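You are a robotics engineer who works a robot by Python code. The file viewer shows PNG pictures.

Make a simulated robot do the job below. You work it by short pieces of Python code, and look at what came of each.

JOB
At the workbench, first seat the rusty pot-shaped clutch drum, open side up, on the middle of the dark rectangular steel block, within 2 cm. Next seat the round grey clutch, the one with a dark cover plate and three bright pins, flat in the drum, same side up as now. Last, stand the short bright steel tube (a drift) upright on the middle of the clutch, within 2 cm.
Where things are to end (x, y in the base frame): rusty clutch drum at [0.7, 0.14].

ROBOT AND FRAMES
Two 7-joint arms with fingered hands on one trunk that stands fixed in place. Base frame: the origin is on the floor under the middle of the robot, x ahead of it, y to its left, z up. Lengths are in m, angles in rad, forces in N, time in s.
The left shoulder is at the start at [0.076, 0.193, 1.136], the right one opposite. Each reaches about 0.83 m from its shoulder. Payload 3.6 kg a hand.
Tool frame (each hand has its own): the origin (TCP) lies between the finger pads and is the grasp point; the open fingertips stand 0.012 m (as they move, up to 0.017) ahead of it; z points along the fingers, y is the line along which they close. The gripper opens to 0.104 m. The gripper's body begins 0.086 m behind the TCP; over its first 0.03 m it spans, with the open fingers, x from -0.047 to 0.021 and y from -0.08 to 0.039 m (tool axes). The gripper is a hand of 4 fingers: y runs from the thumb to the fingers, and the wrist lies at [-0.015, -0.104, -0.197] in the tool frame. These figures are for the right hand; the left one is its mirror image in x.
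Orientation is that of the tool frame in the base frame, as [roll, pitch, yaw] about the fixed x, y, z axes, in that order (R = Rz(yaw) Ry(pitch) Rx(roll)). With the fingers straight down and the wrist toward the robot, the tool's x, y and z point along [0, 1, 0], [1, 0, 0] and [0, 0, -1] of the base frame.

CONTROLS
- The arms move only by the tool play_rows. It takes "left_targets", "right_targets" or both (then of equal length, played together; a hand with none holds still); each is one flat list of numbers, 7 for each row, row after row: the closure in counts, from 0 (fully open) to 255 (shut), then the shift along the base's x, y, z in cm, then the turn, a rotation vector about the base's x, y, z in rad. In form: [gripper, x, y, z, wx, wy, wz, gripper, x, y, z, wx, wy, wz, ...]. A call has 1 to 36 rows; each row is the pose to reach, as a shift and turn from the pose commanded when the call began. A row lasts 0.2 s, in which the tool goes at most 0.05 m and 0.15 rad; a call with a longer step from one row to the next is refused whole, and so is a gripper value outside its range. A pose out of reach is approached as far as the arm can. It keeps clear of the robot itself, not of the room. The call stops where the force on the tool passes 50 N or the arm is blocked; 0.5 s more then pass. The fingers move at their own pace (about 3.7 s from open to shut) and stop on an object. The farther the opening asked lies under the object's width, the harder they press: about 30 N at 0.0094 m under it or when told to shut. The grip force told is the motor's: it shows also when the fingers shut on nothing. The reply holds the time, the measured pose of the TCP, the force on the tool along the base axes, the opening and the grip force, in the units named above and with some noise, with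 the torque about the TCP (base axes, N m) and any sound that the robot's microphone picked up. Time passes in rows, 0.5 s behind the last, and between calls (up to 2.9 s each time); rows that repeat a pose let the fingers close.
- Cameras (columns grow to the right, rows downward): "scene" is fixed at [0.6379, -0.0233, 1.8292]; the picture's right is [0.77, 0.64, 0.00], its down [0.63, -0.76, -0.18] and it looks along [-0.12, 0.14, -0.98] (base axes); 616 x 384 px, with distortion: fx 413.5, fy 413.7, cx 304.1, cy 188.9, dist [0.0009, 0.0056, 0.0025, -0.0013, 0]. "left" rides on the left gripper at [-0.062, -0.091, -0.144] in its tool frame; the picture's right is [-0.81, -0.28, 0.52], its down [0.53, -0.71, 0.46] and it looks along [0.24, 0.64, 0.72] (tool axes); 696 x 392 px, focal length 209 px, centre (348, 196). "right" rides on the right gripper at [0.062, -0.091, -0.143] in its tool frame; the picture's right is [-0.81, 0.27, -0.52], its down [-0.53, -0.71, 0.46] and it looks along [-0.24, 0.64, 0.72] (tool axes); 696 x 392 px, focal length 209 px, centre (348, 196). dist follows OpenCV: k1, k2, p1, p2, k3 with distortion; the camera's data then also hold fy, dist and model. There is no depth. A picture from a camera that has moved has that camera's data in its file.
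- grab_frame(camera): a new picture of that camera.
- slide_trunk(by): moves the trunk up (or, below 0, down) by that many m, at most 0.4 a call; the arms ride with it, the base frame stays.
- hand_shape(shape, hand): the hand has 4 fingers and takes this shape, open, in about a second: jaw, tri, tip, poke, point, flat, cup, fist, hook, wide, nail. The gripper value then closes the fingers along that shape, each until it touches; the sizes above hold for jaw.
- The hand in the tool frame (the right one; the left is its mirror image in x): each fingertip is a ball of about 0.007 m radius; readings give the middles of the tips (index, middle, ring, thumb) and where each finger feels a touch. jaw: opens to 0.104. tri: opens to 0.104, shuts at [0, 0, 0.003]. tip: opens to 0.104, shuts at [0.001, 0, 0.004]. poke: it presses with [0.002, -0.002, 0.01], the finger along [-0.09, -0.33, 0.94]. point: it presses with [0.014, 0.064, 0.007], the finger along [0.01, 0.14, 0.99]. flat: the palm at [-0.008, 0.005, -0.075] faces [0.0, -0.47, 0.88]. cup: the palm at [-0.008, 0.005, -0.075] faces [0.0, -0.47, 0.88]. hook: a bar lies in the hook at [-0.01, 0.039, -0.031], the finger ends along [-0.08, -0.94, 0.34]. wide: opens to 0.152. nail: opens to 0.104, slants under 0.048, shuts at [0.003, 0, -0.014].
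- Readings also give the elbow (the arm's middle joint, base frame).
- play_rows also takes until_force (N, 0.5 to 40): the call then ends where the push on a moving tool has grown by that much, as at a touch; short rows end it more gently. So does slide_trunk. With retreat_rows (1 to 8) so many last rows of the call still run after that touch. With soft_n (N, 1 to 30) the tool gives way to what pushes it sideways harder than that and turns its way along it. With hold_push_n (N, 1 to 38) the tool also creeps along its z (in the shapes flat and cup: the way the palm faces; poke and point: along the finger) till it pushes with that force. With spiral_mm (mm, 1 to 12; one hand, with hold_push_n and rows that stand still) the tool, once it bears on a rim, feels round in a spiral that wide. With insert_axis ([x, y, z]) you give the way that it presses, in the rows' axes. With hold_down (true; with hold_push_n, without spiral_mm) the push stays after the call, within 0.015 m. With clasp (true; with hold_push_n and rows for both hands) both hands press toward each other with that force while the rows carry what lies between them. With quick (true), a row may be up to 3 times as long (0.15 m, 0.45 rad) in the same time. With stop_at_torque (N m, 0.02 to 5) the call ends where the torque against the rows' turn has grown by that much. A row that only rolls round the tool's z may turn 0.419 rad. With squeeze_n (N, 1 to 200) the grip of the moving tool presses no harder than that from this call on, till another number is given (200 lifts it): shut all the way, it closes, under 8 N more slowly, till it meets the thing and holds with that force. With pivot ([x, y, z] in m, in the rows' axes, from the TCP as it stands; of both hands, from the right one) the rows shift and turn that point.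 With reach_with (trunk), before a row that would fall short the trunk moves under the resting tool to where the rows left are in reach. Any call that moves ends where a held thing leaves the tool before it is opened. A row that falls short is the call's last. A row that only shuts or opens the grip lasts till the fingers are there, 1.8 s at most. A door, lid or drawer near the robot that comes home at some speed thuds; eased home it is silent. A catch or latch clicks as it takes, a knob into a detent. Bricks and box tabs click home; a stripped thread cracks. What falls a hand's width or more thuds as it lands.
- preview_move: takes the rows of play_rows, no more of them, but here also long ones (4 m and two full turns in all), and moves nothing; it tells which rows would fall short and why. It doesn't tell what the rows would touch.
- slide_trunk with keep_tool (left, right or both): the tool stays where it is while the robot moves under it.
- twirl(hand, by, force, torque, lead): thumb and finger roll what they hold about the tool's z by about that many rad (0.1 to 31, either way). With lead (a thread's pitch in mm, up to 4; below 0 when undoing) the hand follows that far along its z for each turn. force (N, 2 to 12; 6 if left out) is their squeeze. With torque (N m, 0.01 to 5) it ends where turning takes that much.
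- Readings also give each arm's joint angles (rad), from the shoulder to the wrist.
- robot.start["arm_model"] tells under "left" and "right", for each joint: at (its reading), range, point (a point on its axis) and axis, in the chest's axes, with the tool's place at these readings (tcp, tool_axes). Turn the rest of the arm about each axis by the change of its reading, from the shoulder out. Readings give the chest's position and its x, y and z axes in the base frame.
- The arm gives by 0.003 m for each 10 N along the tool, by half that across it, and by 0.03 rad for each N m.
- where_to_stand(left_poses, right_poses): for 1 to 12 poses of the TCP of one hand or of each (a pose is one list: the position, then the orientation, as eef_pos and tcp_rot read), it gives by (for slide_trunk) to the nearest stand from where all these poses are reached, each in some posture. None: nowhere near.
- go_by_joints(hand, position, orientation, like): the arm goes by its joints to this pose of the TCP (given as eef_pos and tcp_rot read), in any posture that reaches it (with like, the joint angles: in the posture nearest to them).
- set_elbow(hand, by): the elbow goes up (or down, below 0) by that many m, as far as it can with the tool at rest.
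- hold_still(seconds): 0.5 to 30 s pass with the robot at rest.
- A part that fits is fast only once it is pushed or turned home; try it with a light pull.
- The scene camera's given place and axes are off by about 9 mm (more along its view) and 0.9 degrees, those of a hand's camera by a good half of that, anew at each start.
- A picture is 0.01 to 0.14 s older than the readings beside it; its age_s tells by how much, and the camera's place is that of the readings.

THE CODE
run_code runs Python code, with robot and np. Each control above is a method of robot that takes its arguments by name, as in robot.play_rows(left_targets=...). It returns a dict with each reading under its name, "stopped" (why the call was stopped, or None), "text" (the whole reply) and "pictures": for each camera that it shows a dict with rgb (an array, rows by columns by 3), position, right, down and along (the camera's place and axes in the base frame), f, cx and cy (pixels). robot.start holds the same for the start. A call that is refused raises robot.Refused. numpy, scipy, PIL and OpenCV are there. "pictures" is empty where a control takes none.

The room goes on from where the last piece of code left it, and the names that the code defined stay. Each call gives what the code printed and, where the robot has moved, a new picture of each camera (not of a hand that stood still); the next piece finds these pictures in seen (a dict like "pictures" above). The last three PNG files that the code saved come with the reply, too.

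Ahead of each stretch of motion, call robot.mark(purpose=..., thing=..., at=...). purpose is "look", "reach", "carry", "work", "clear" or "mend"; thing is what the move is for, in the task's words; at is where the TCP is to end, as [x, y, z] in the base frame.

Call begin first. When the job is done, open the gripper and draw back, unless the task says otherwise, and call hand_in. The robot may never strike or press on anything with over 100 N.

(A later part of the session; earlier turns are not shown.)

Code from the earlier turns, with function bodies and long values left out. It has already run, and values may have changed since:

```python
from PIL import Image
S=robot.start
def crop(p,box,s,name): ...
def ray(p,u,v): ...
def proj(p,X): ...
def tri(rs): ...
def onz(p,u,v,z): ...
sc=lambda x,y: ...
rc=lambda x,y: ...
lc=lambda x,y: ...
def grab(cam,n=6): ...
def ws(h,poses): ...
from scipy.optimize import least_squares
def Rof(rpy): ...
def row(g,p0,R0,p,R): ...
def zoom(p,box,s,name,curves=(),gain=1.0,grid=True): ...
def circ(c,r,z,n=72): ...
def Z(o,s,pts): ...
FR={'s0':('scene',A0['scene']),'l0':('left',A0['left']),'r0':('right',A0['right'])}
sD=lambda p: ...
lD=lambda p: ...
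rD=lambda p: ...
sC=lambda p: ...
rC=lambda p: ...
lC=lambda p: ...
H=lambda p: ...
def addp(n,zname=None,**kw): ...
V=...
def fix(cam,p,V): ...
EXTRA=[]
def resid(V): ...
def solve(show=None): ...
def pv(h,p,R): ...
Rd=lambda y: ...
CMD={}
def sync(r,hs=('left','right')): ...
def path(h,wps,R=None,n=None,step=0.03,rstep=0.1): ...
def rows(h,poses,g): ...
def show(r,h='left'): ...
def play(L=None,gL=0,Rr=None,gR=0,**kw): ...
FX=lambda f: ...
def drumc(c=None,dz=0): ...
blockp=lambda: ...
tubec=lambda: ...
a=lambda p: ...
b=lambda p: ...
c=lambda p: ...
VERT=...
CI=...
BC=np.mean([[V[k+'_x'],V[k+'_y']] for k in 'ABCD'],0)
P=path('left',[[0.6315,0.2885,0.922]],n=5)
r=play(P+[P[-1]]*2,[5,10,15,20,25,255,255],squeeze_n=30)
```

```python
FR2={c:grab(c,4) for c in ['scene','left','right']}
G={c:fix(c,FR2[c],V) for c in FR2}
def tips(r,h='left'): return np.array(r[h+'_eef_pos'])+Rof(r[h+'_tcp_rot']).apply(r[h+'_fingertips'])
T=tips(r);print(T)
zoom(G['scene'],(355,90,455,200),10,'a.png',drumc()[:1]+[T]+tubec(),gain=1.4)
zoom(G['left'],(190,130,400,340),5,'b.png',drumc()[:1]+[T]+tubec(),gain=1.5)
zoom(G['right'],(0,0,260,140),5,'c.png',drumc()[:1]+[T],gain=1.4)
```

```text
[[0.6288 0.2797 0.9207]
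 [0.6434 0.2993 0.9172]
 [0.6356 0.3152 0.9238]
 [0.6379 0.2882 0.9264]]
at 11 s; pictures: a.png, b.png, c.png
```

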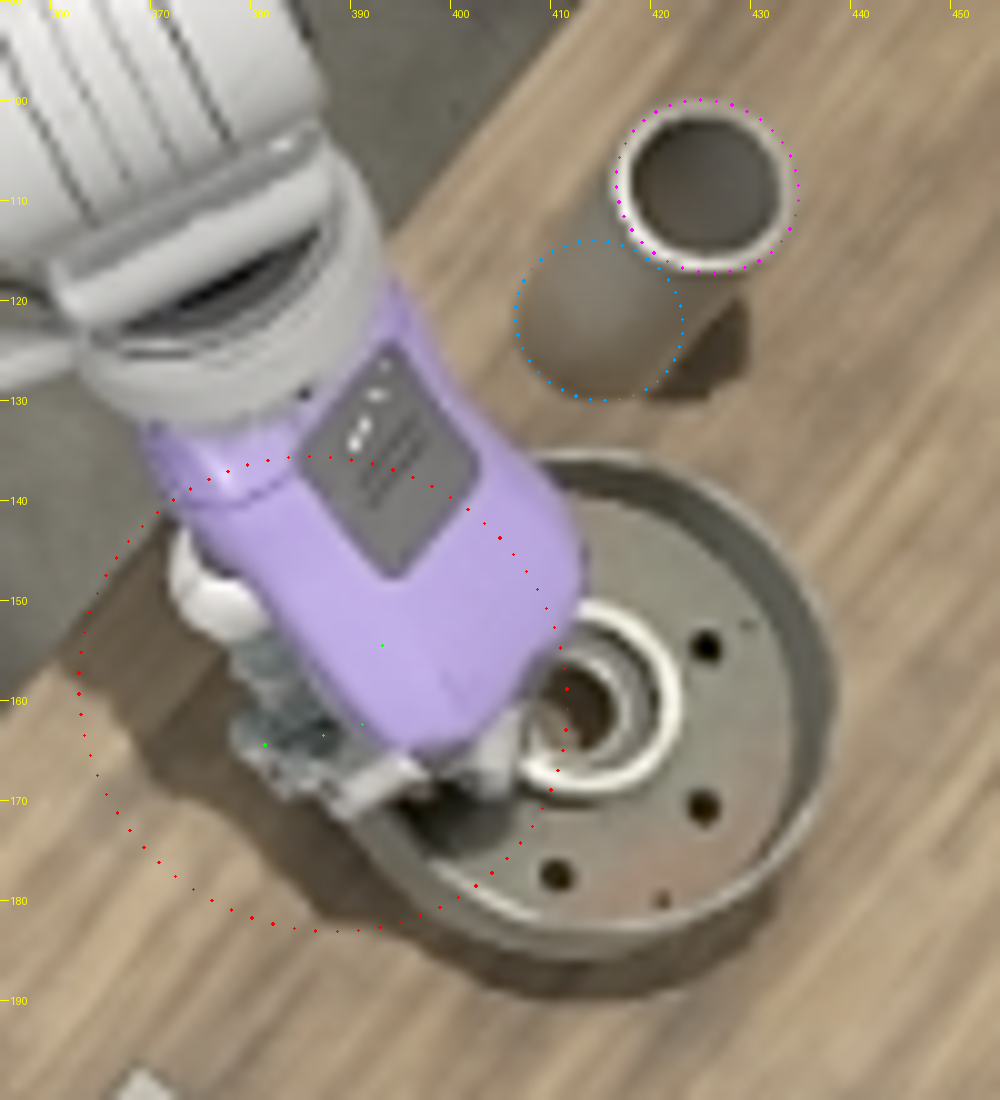

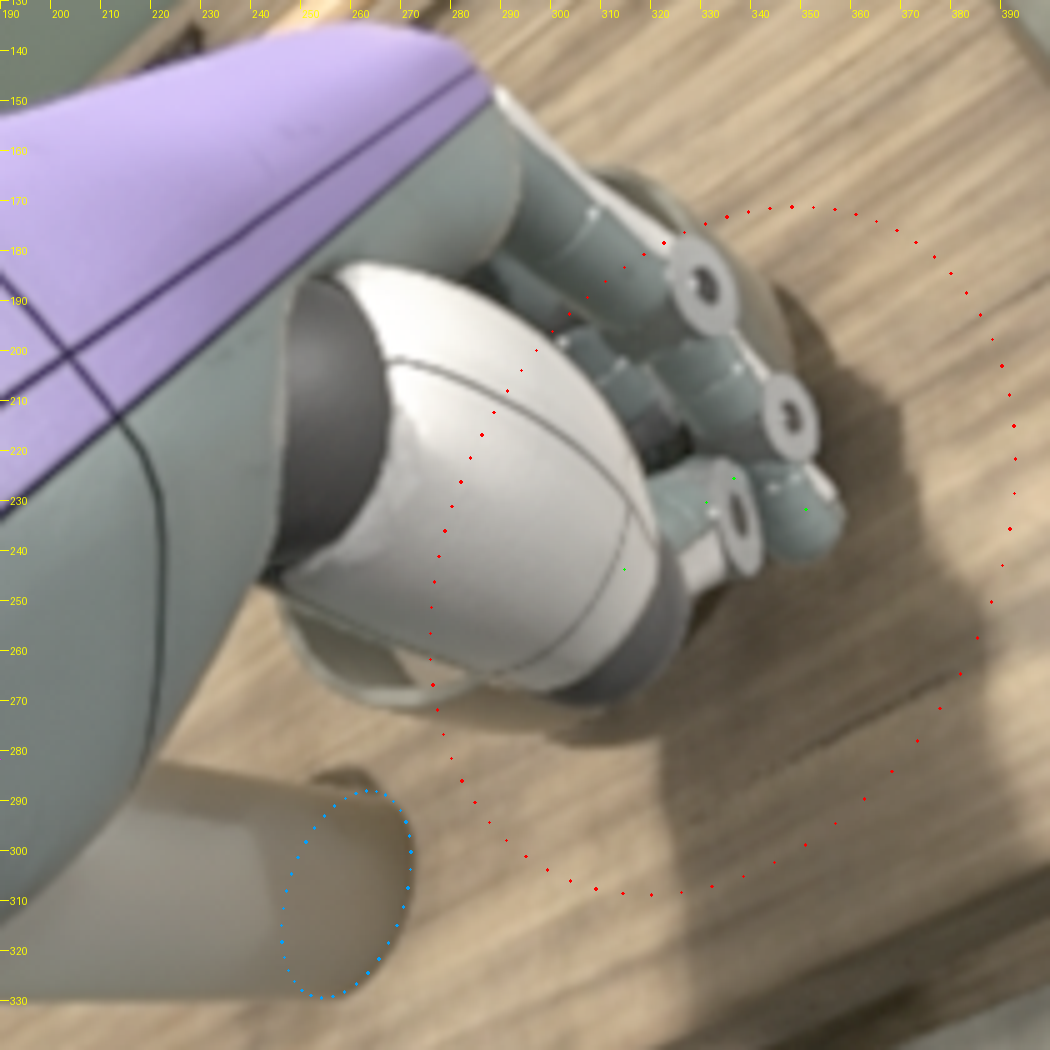

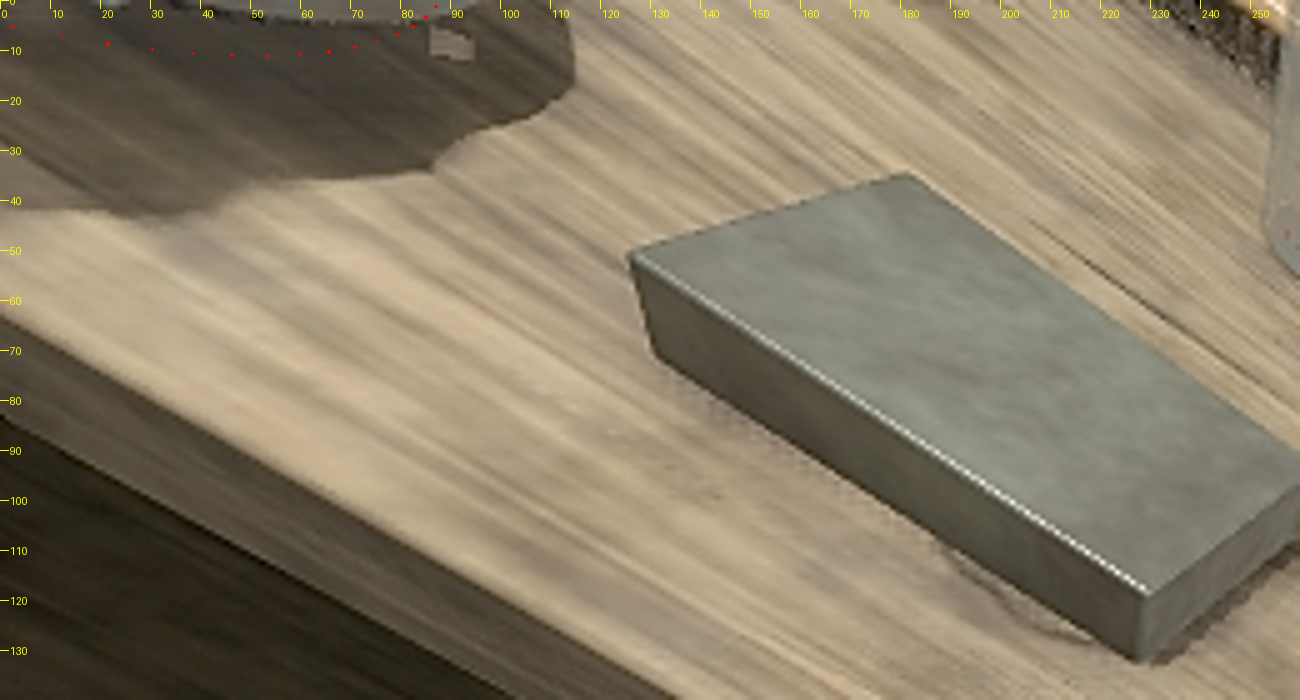

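```python
def fitc(p,uvs,z,r=None):
    X=np.array([onz(p,u,v,z) for u,v in uvs])[:,:2]
    s=least_squares(lambda q:np.linalg.norm(X-q[:2],axis=1)-(q[2] if r is None else r),list(X.mean(0))+([0.05] if r is None else []))
    return s.x,np.abs(s.fun).max()
a=lambda p:Z((355,90),10,p); b=lambda p:Z((190,130),5,p)
rim_s=a([(600,452),(720,490),(800,570),(833,690),(805,810),(730,893),(620,927),(520,912),(440,865)])
print(fitc(G['scene'],rim_s,V['zrim']))
print(fitc(G['scene'],a([(590,607),(650,640),(675,700),(650,760),(590,785),(530,770)]),V['zhub']))
rim_l=b([(610,170),(660,190),(690,225),(285,620),(320,672),(390,697),(470,685)])
for z in [0.925,0.93,0.935,0.94]: print(z,fitc(G['left'],rim_l,z),fitc(G['scene'],rim_s,z))
dc=fitc(G['scene'],rim_s,V['zrim'])[0][:2]
print(np.linalg.norm(T[:,:2]-dc,axis=1))
print(r['left_touch'])
for t in r['left_touch']:
    try:
        X=np.array(r['left_eef_pos'])+Rof(r['left_tcp_rot']).apply(t);print(X,np.linalg.norm(X[:2]-dc))
    except Exception as e: print('-')
ft=np.array([[-0.0055, 0.083, -0.0149], [0.0113, 0.0835, -0.013], [0.0281, 0.0838, -0.0168], [0.0005, -0.0839, -0.0152]])
def ball(c,r=0.007):
    v=np.random.RandomState(0).randn(150,3);return c+r*v/np.linalg.norm(v,axis=1)[:,None]
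T1=np.array([0.6313,0.2872,0.9817])+Rd(0).apply(ft)
zoom(FX('l1'),(230,120,440,392),4,'a.png',[ball(t) for t in T1],gain=1.3)
T0=np.array(S['left_eef_pos'])+Rd(0).apply(S['left_fingertips'])
zoom(FX('l0'),(230,120,440,392),4,'b.png',[ball(t) for t in T0],gain=1.3)
T0=np.array(S['right_eef_pos'])+Rd(0).apply(S['right_fingertips'])
zoom(FX('r0'),(256,120,466,392),4,'c.png',[ball(t) for t in T0],gain=1.3)
```

```text
(array([0.678 , 0.3331, 0.0564]), np.float64(0.0006643042198076834))
(array([0.6782, 0.3326, 0.0215]), np.float64(0.0003215124617285646))
0.925 (array([0.6934, 0.3442, 0.0625]), np.float64(0.0006720760524117839)) (array([0.6787, 0.338 , 0.0571]), np.float64(0.0006732666161789469))
0.93 (array([0.6877, 0.3398, 0.0602]), np.float64(0.0006476663313314535)) (array([0.6784, 0.336 , 0.0568]), np.float64(0.00066961211580812))
0.935 (array([0.682 , 0.3354, 0.058 ]), np.float64(0.0006232566101196171)) (array([0.6781, 0.334 , 0.0565]), np.float64(0.0006659576153796448))
0.94 (array([0.6764, 0.331 , 0.0557]), np.float64(0.0005988468890349499)) (array([0.6778, 0.332 , 0.0562]), np.float64(0.000662303114845067))
[0.0726 0.0484 0.046  0.0602]
[None, [0.0086, 0.011, 0.0061], [0.0249, 0.0014, -0.0021], [0.0004, 0.0087, -0.0044]]
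-
[0.6408 0.2966 0.9151] 0.05211729335859177
[0.6312 0.3129 0.9233] 0.05098349374292909
[0.6384 0.2884 0.9256] 0.05973224567220102
at 11 s; pictures: a.png, b.png, c.png
```

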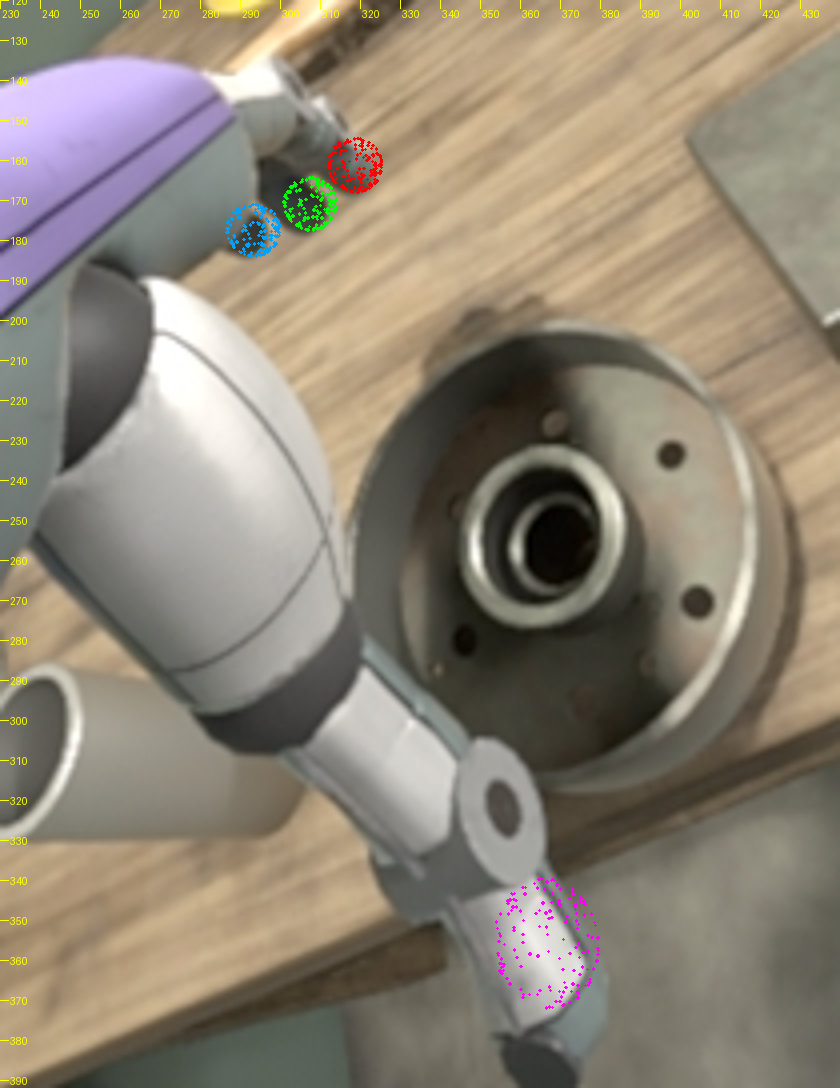

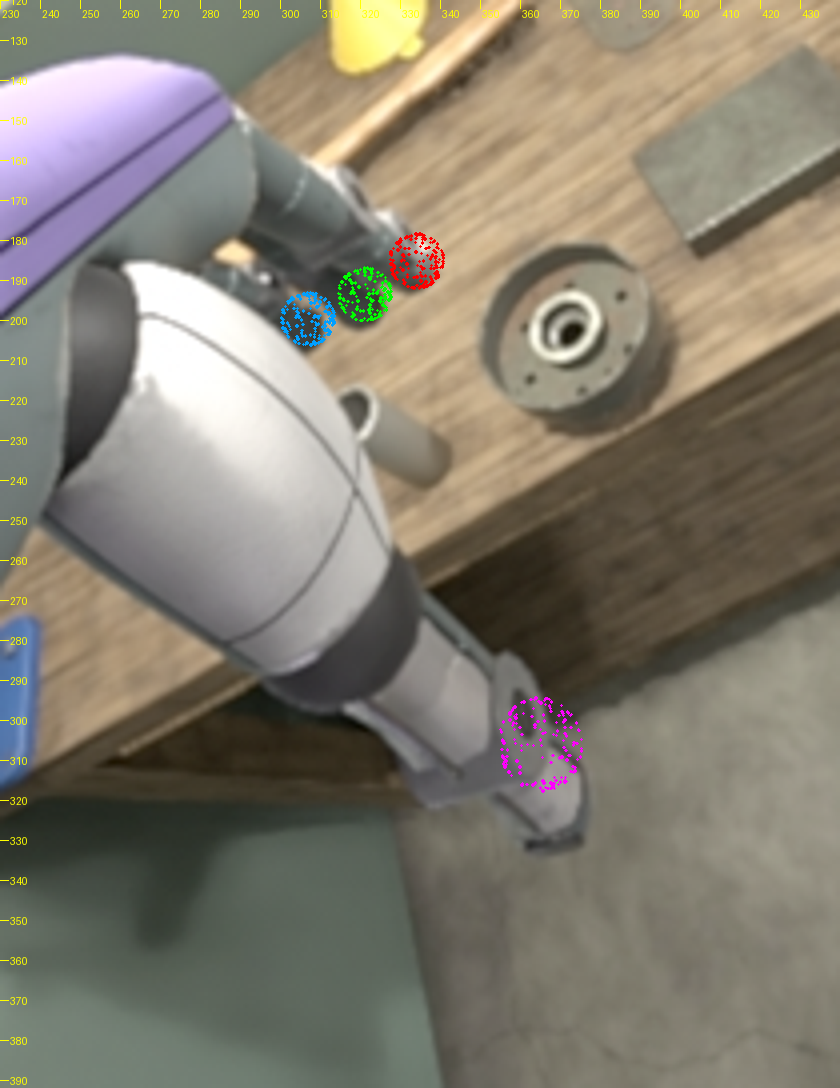

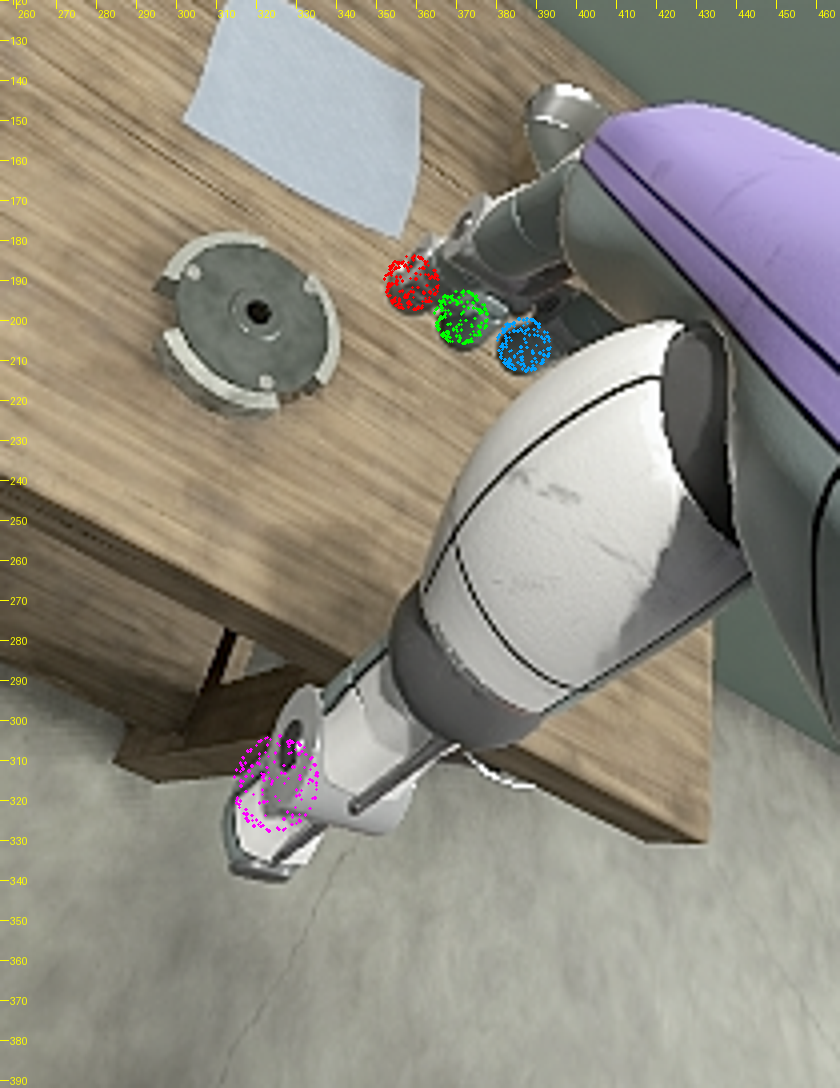

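```python
robot.mark(purpose='mend',thing='rusty clutch drum',at=[0.678,0.328,0.975])
gw=lambda gap: 255*(1-gap/0.152)
p0=CMD['left'][0]
P=[tuple(CMD['left'])]+path('left',[p0+[0,0,0.02],p0+[0,0,0.042],[0.65,0.304,0.975],[0.678,0.328,0.975]],n=12)
g=[gw(0.016) if p[2]<0.957 else gw(0.058) for p,_ in P]
r=play(P+[P[-1]],g+[g[-1]]);show(r);print(r.get('left_touch'))
```

```text
stopped: None | t 14.3
  eef_pos [0.6755, 0.3285, 0.9755]
  tcp_rot [3.142, 0.002, 1.571]
  contact_force [0.3, -0.5, -1.1]
  moment [0.0, 0.04, 0.0]
  finger_gap 0.0566
  gripper_force 0.1
  fingertips [[-0.0058, 0.0361, 0.0049], [0.0111, 0.0359, 0.0045], [0.0278, 0.0374, -0.001], [0.0004, -0.0371, 0.0024]]
  joint angles [2.183, 0.853, -1.094, 1.262, 1.19, -1.405, 0.339]
None
at 14 s; pictures: scene, left
```

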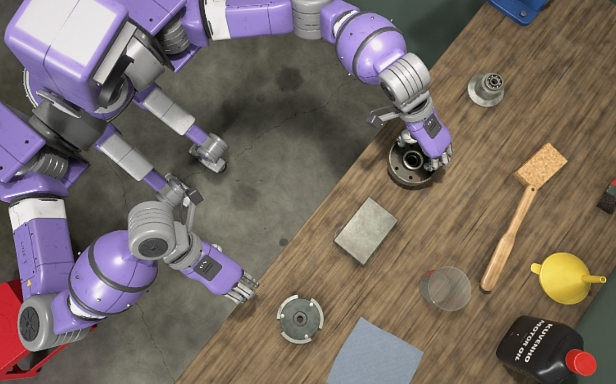

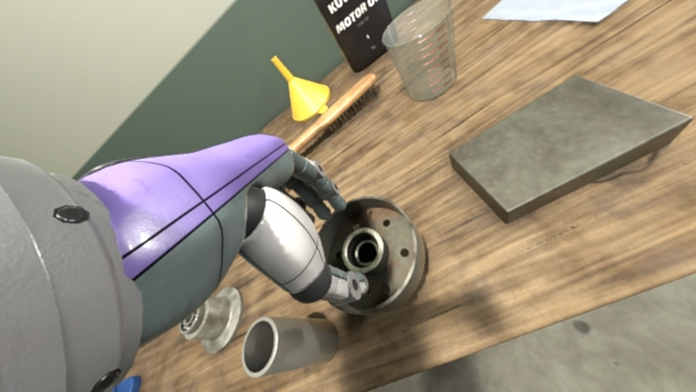

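```python
FR['l2']=('left',grab('left',4));FR['s2']=('scene',grab('scene',3))
zoom(FX('l2'),(230,180,440,385),6,'a.png',drumc(dc)+tubec()+[tips(r)],gain=1.5)
zoom(FX('l2'),(430,0,696,235),4,'b.png',blockp(),gain=1.2)
zoom(FX('s2'),(370,100,470,200),9,'c.png',drumc(dc)+[tips(r)],gain=1.4)
print(FR['l2'][1]['position'])
```

```text
[0.5835 0.2641 1.1174]
at 14 s; pictures: a.png, b.png, c.png
```

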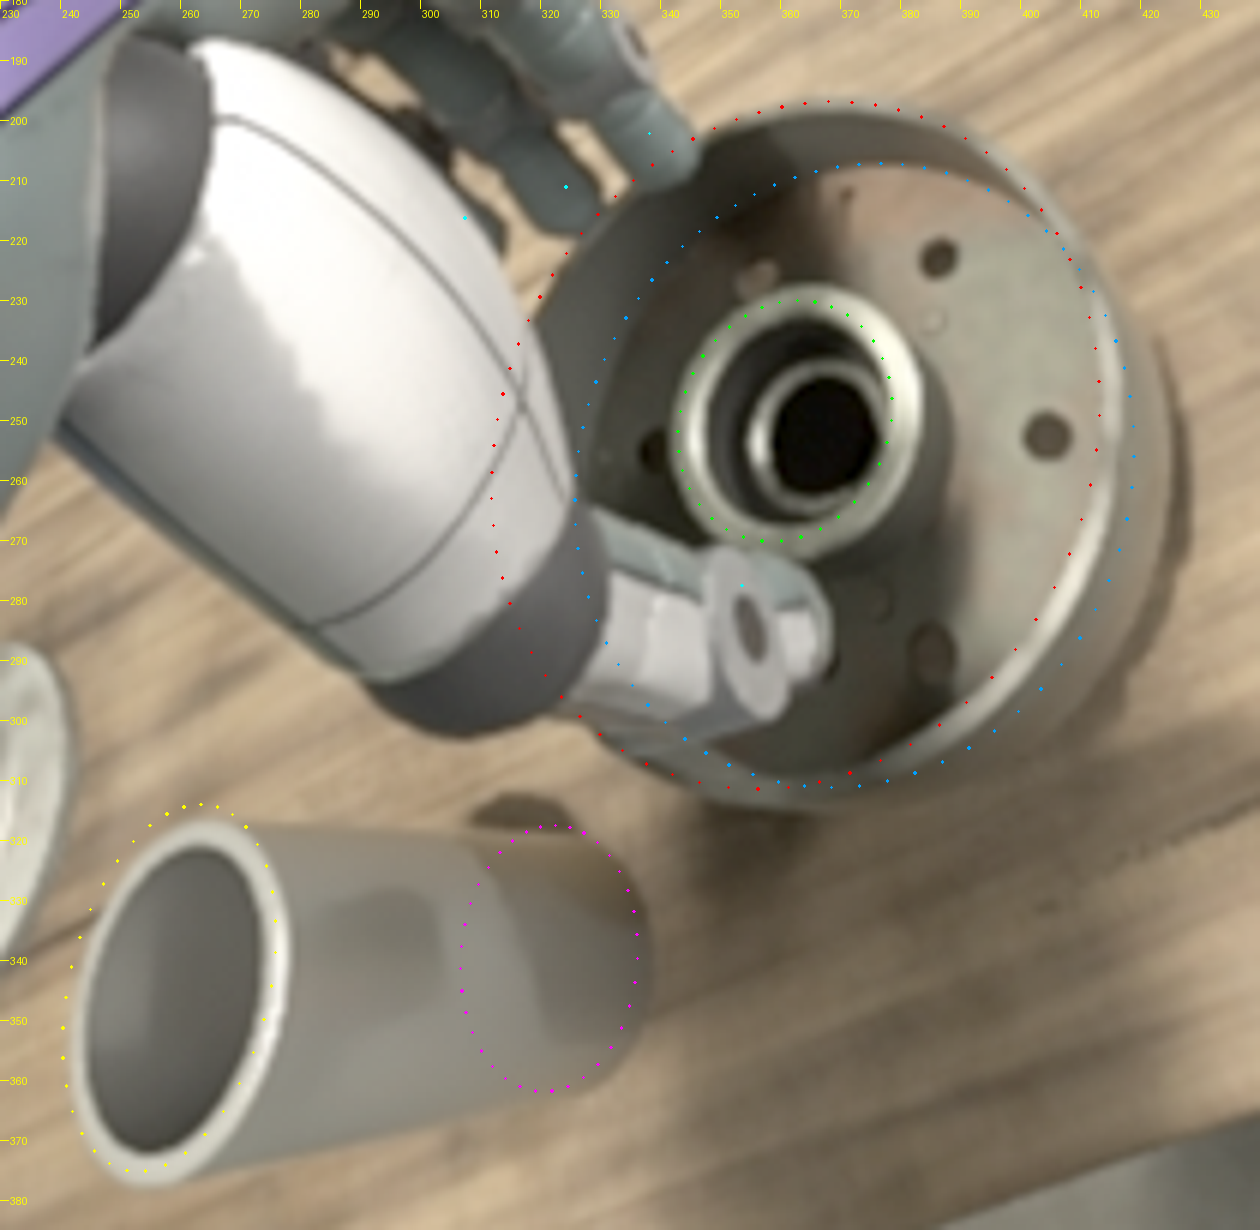

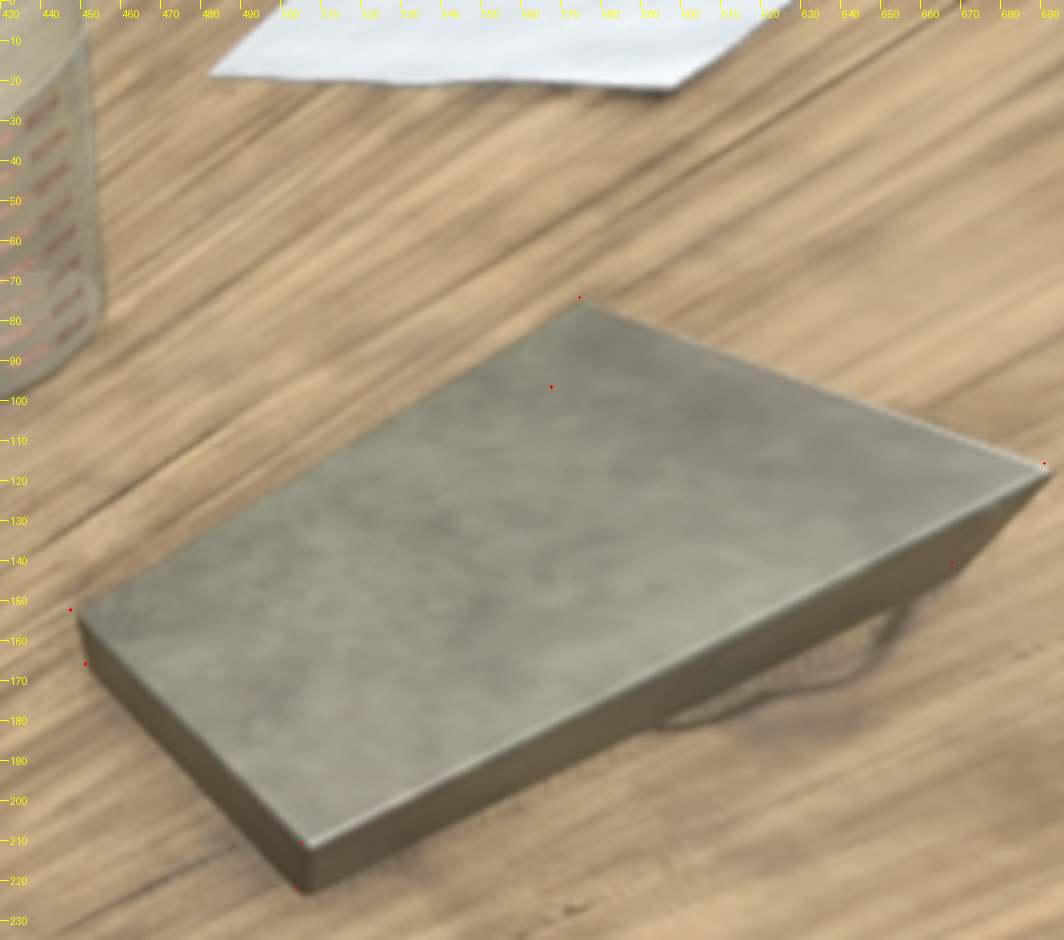

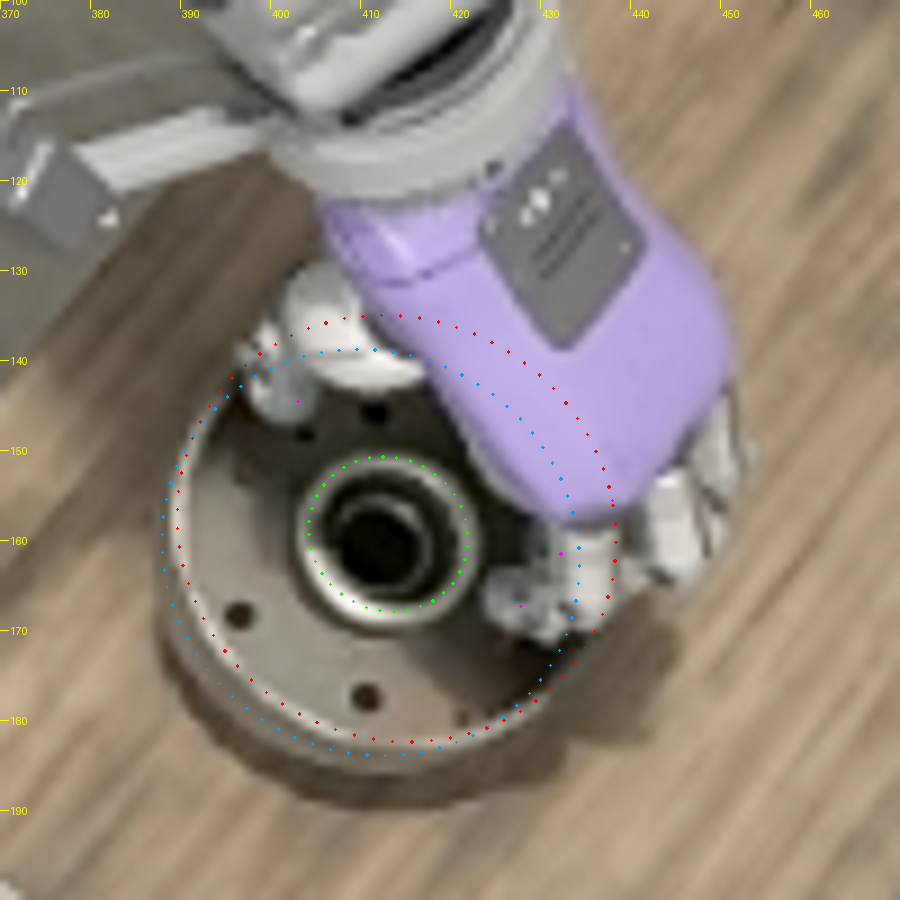

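```python
a=lambda p:Z((230,180),6,p); b=lambda p:Z((430,0),4,p); c=lambda p:Z((370,100),9,p)
V['ex'],V['ey']=dc
addp('A',l2=b([(308,847)]));addp('B',l2=b([(76,611)]));addp('C',l2=b([(581,299)]));addp('D',l2=b([(1053,469)]))
addp('c2',l2=b([(207,76)]));addp('spot',l2=(581.5,326.5))
VERT+=[('A','zt','l2',b([(306,897)])[0]),('D','zt','l2',b([(958,575)])[0]),('B','zt','l2',b([(89,668)])[0])]
CI+=[('l2','e','rrim','zrim',a([(830,104),(940,125),(1050,215),(1112,380),(1090,550),(1010,680),(900,765),(780,792),(720,128),(560,275)])),
('l2','e','rhub','zhub',a([(810,300),(905,400),(870,500),(775,543),(692,440),(725,340)])),
('l2','e','rin','zf',a([(890,165),(990,192),(590,420)])),
('l2','e','rout','zwb',a([(1172,460),(1135,610),(850,812)])),
('s2','e','rhub','zhub',c([(385,458),(305,530),(395,613),(470,540)])),
('s2','e','rrim','zrim',c([(177,510),(215,640),(300,718),(410,743),(510,718),(205,410)])),
('l2','t','rt','ztt',a([(210,819),(290,950),(245,1110),(145,1187),(70,1030),(110,895)])),
('l2','t','rt','zt',a([(653,960),(620,870),(610,1065)]))]
# fingertip balls as seen by the left camera (index, middle)
FT=[('l2',tips(r)[0],a([(654,145)])[0]),('l2',tips(r)[1],a([(558,192)])[0])]
EXTRA.append(lambda V,F:np.concatenate([(proj(F[f],X)[0]-uv)/1.2 for f,X,uv in FT]))
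solve()
BC=np.mean([[V[k+'_x'],V[k+'_y']] for k in 'ABCD'],0);print('block',BC,V['ch_z'])
print('hub outer',fitc(FX('l2'),a([(810,283),(924,400),(672,440),(712,328),(885,512),(880,312)]),V['zhub']))
```

```text
rms 0.9385164889800494 max 3.644619788917593
zb=0.9138(1.9)  zf=0.9141(2.0)  zp=0.9079(2.0)  zt=0.8867(1.9)  z0=0.0005(2.0)  dx=0.6321(1.7)  dy=0.2914(1.3)  cx=0.7022(1.9)  cy=-0.1057(1.4)  tx=0.6269(1.8)  ty=0.4263(1.5)  rrim=0.0556(0.2)  zrim=0.9379(1.9)  rout=0.0570(0.4)  zwb=0.9116(2.0)  rin=0.0541(0.4)  rhub=0.0204(0.2)  zhub=0.9302(2.0)  rc=0.0517(0.2)  zs=0.9023(1.9)  zsb=0.8852(2.0)  rt=0.0203(0.3)  ztt=0.9729(1.9)  scene0=-0.0071(3.3)  scene1=-0.0084(2.8)  scene2=-0.0142(2.3)  scene3=0.0018(2.6)  scene4=0.0142(2.8)  scene5=-0.0003(2.1)  left0=0.0020(1.2)  left1=-0.0012(0.9)  left2=0.0017(2.4)  left3=-0.0030(0.9)  left4=0.0030(0.9)  left5=-0.0115(2.2)  right0=0.0006(1.7)  right1=-0.0091(1.6)  right2=0.0011(2.2)  right3=-0.0053(1.8)  right4=-0.0000(2.0)  right5=-0.0046(2.1)  ex=0.6775(1.7)  ey=0.3303(1.4)
block [0.6947 0.1379] 0.908245767739565
hub outer (array([0.6778, 0.3302, 0.0237]), np.float64(0.0005044958309951414))
at 14 s; pictures: none, as the robot has not moved
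```

```python
robot.mark(purpose='reach',thing='rusty clutch drum',at=[0.679,0.3275,0.928])
r=play(path('left',[[0.679,0.3275,0.928]],n=6),gw(0.058),until_force=5);show(r);print(r.get('left_touch'))
```

```text
stopped: None | t 16.7
  eef_pos [0.6767, 0.3278, 0.9295]
  tcp_rot [3.142, 0.0, 1.571]
  contact_force [-0.7, 1.1, 0.2]
  moment [-0.01, -0.01, -0.02]
  finger_gap 0.0566
  gripper_force 0.1
  fingertips [[-0.0058, 0.0361, 0.0049], [0.0111, 0.0359, 0.0045], [0.0278, 0.0374, -0.001], [0.0004, -0.0371, 0.0024]]
  joint angles [2.08, 0.887, -1.096, 1.319, 1.161, -1.321, 0.372]
None
at 17 s; pictures: scene, left
```

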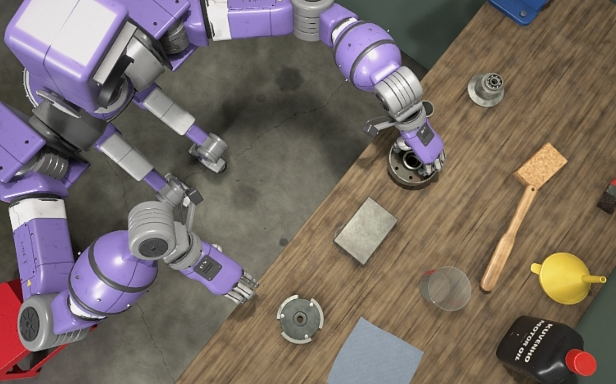

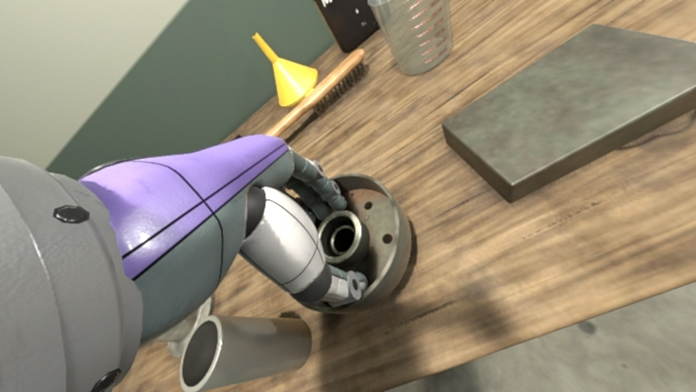

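```python
robot.mark(purpose='reach',thing='rusty clutch drum',at=[0.679,0.3275,0.926])
P=path('left',[[0.679,0.3275,0.926]],n=2)
r=play(P+[P[-1]],gw(0.030),squeeze_n=22);show(r);print(r.get('left_touch'))
```

```text
stopped: None | t 17.8
  eef_pos [0.6755, 0.3273, 0.9257]
  tcp_rot [3.142, 0.0, 1.571]
  contact_force [-2.1, -0.3, 0.7]
  moment [0.0, -0.03, 0.03]
  finger_gap 0.0403
  gripper_force 22.2
  fingertips [[-0.0061, 0.0273, 0.0045], [0.0107, 0.0291, 0.0033], [0.0276, 0.0267, 0.0002], [-0.0002, -0.0233, 0.0024]]
  joint angles [2.073, 0.887, -1.096, 1.321, 1.159, -1.316, 0.374]
[[-0.0055, 0.0233, 0.0041], [0.0106, 0.024, 0.003], None, [0.0009, -0.0192, 0.0024]]
at 18 s; pictures: scene, left
```

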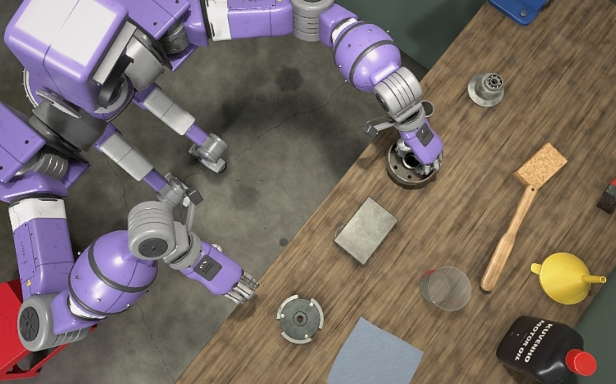

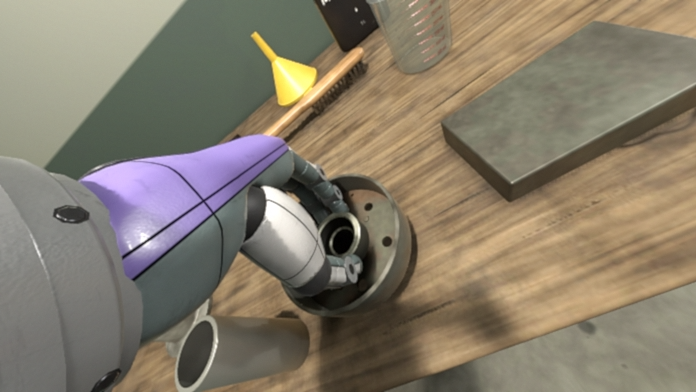

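```python
Lg=grab('left',3);rg=r
robot.mark(purpose='carry',thing='rusty clutch drum',at=[0.694,0.1355,0.953])
P=path('left',[[0.678,0.325,0.975]],n=6)
r=play(P,gw(0.030));show(r);print(r.get('left_touch'))
Lh=grab('left',3)
zoom(Lg,(270,160,430,330),5,'a.png',gain=1.4);zoom(Lh,(270,160,430,330),5,'b.png',gain=1.4)
Image.fromarray(np.hstack([np.array(Image.open(f)) for f in ['a.png','b.png']])).save('c.png')
import os;os.remove('a.png');os.remove('b.png')
```

```text
stopped: None | t 19.5
  eef_pos [0.6767, 0.325, 0.9754]
  tcp_rot [-3.14, 0.002, 1.571]
  contact_force [0.0, -0.5, -6.7]
  moment [-0.02, 0.01, 0.02]
  finger_gap 0.0349
  gripper_force 17.5
  fingertips [[-0.0069, 0.0258, 0.0041], [0.0104, 0.0277, 0.0044], [0.0281, 0.021, 0.0004], [-0.0005, -0.0233, 0.0032]]
  joint angles [2.192, 0.852, -1.107, 1.265, 1.194, -1.405, 0.347]
[[-0.0047, 0.0216, 0.0042], [0.0083, 0.024, 0.0038], None, [0.0009, -0.0195, 0.0033]]
at 19 s; pictures: scene, left, c.png
```

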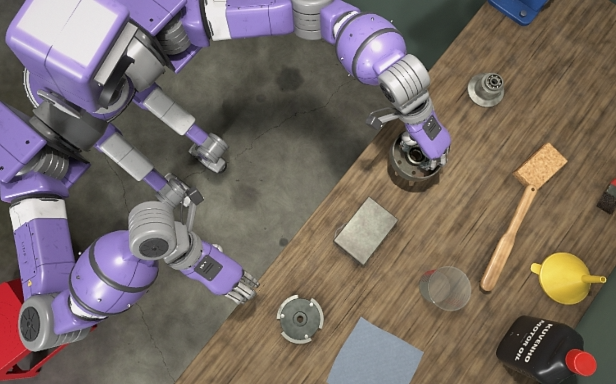

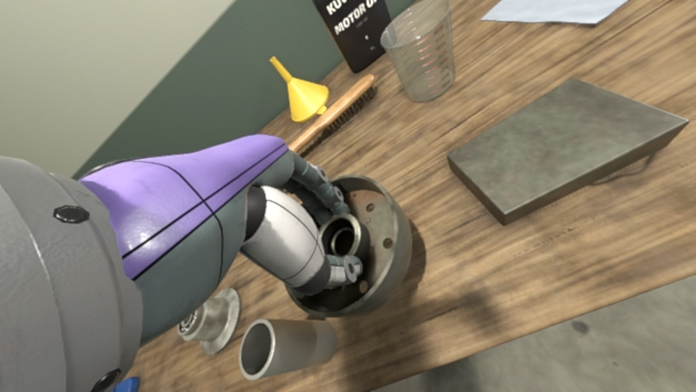

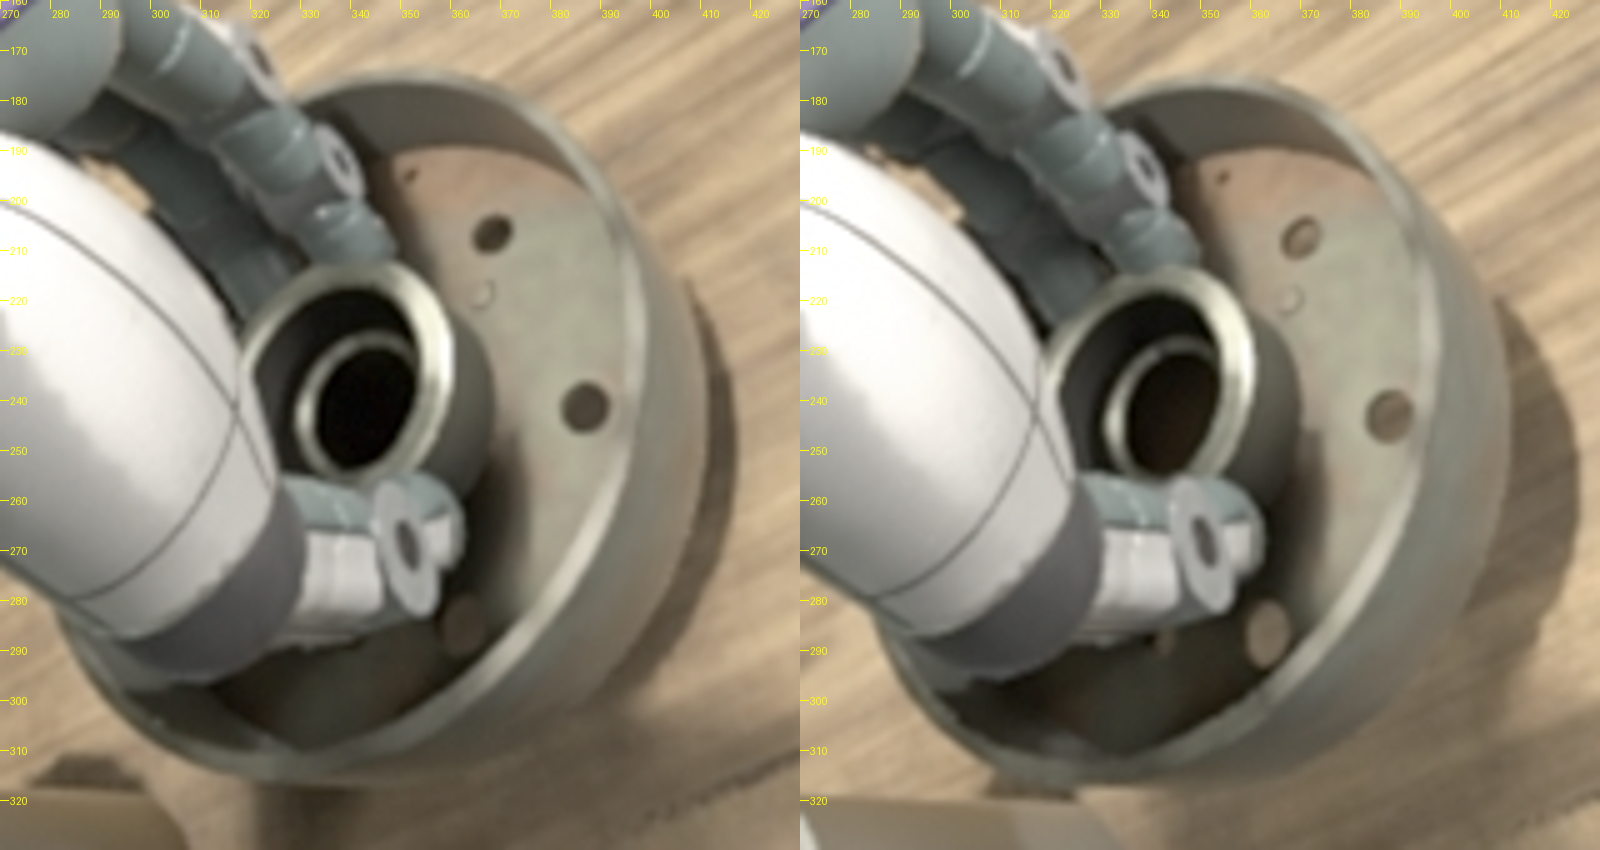

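```python
robot.mark(purpose='carry',thing='rusty clutch drum',at=[0.695,0.1365,0.953])
r=play(path('left',[[0.688,0.22,0.978],[0.695,0.1365,0.966]],step=0.025),gw(0.024));show(r)
Rh=grab('right',3)
assert not r['stopped']
P=[(np.array([0.695,0.1365,z]),Rd(0)) for z in np.arange(0.964,0.9459,-0.002)]
r=play(P,gw(0.024),until_force=4);show(r);print(r.get('left_touch'))
zoom(Rh,(90,0,290,140),7,'a.png',gain=1.5)
zoom(grab('right',3),(90,0,290,140),7,'b.png',gain=1.5)
```

```text
stopped: None | t 22.4
  eef_pos [0.6935, 0.1372, 0.9665]
  tcp_rot [-3.14, 0.0, 1.571]
  contact_force [-0.5, 0.0, -7.2]
  moment [-0.01, -0.02, -0.05]
  finger_gap 0.0352
  gripper_force 22.2
  fingertips [[-0.0063, 0.0276, 0.0036], [0.0104, 0.0277, 0.0044], [0.0281, 0.021, 0.0004], [-0.0014, -0.024, 0.0019]]
  joint angles [2.215, 0.506, -1.185, 1.302, 1.038, -1.475, 0.714]
stopped: stopped in row 7 (left hand): the force on the tool changed by as much as was asked; the commanded pose now lies on the row's line, as far along as the tool got | t 24.3
  eef_pos [0.6935, 0.135, 0.9574]
  tcp_rot [-3.14, 0.0, 1.571]
  contact_force [-1.0, 0.7, -4.1]
  moment [0.03, 0.05, 0.0]
  finger_gap 0.0355
  gripper_force 21.8
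  fingertips [[-0.0045, 0.0266, 0.0041], [0.0105, 0.0289, 0.0032], [0.0281, 0.021, 0.0004], [-0.0013, -0.0235, 0.003]]
  joint angles [2.196, 0.504, -1.187, 1.311, 1.026, -1.464, 0.724]
[[-0.0045, 0.0227, 0.0027], [0.0101, 0.0238, 0.0035], None, [0.0016, -0.0195, 0.0032]]
at 24 s; pictures: scene, left, a.png, b.png
```

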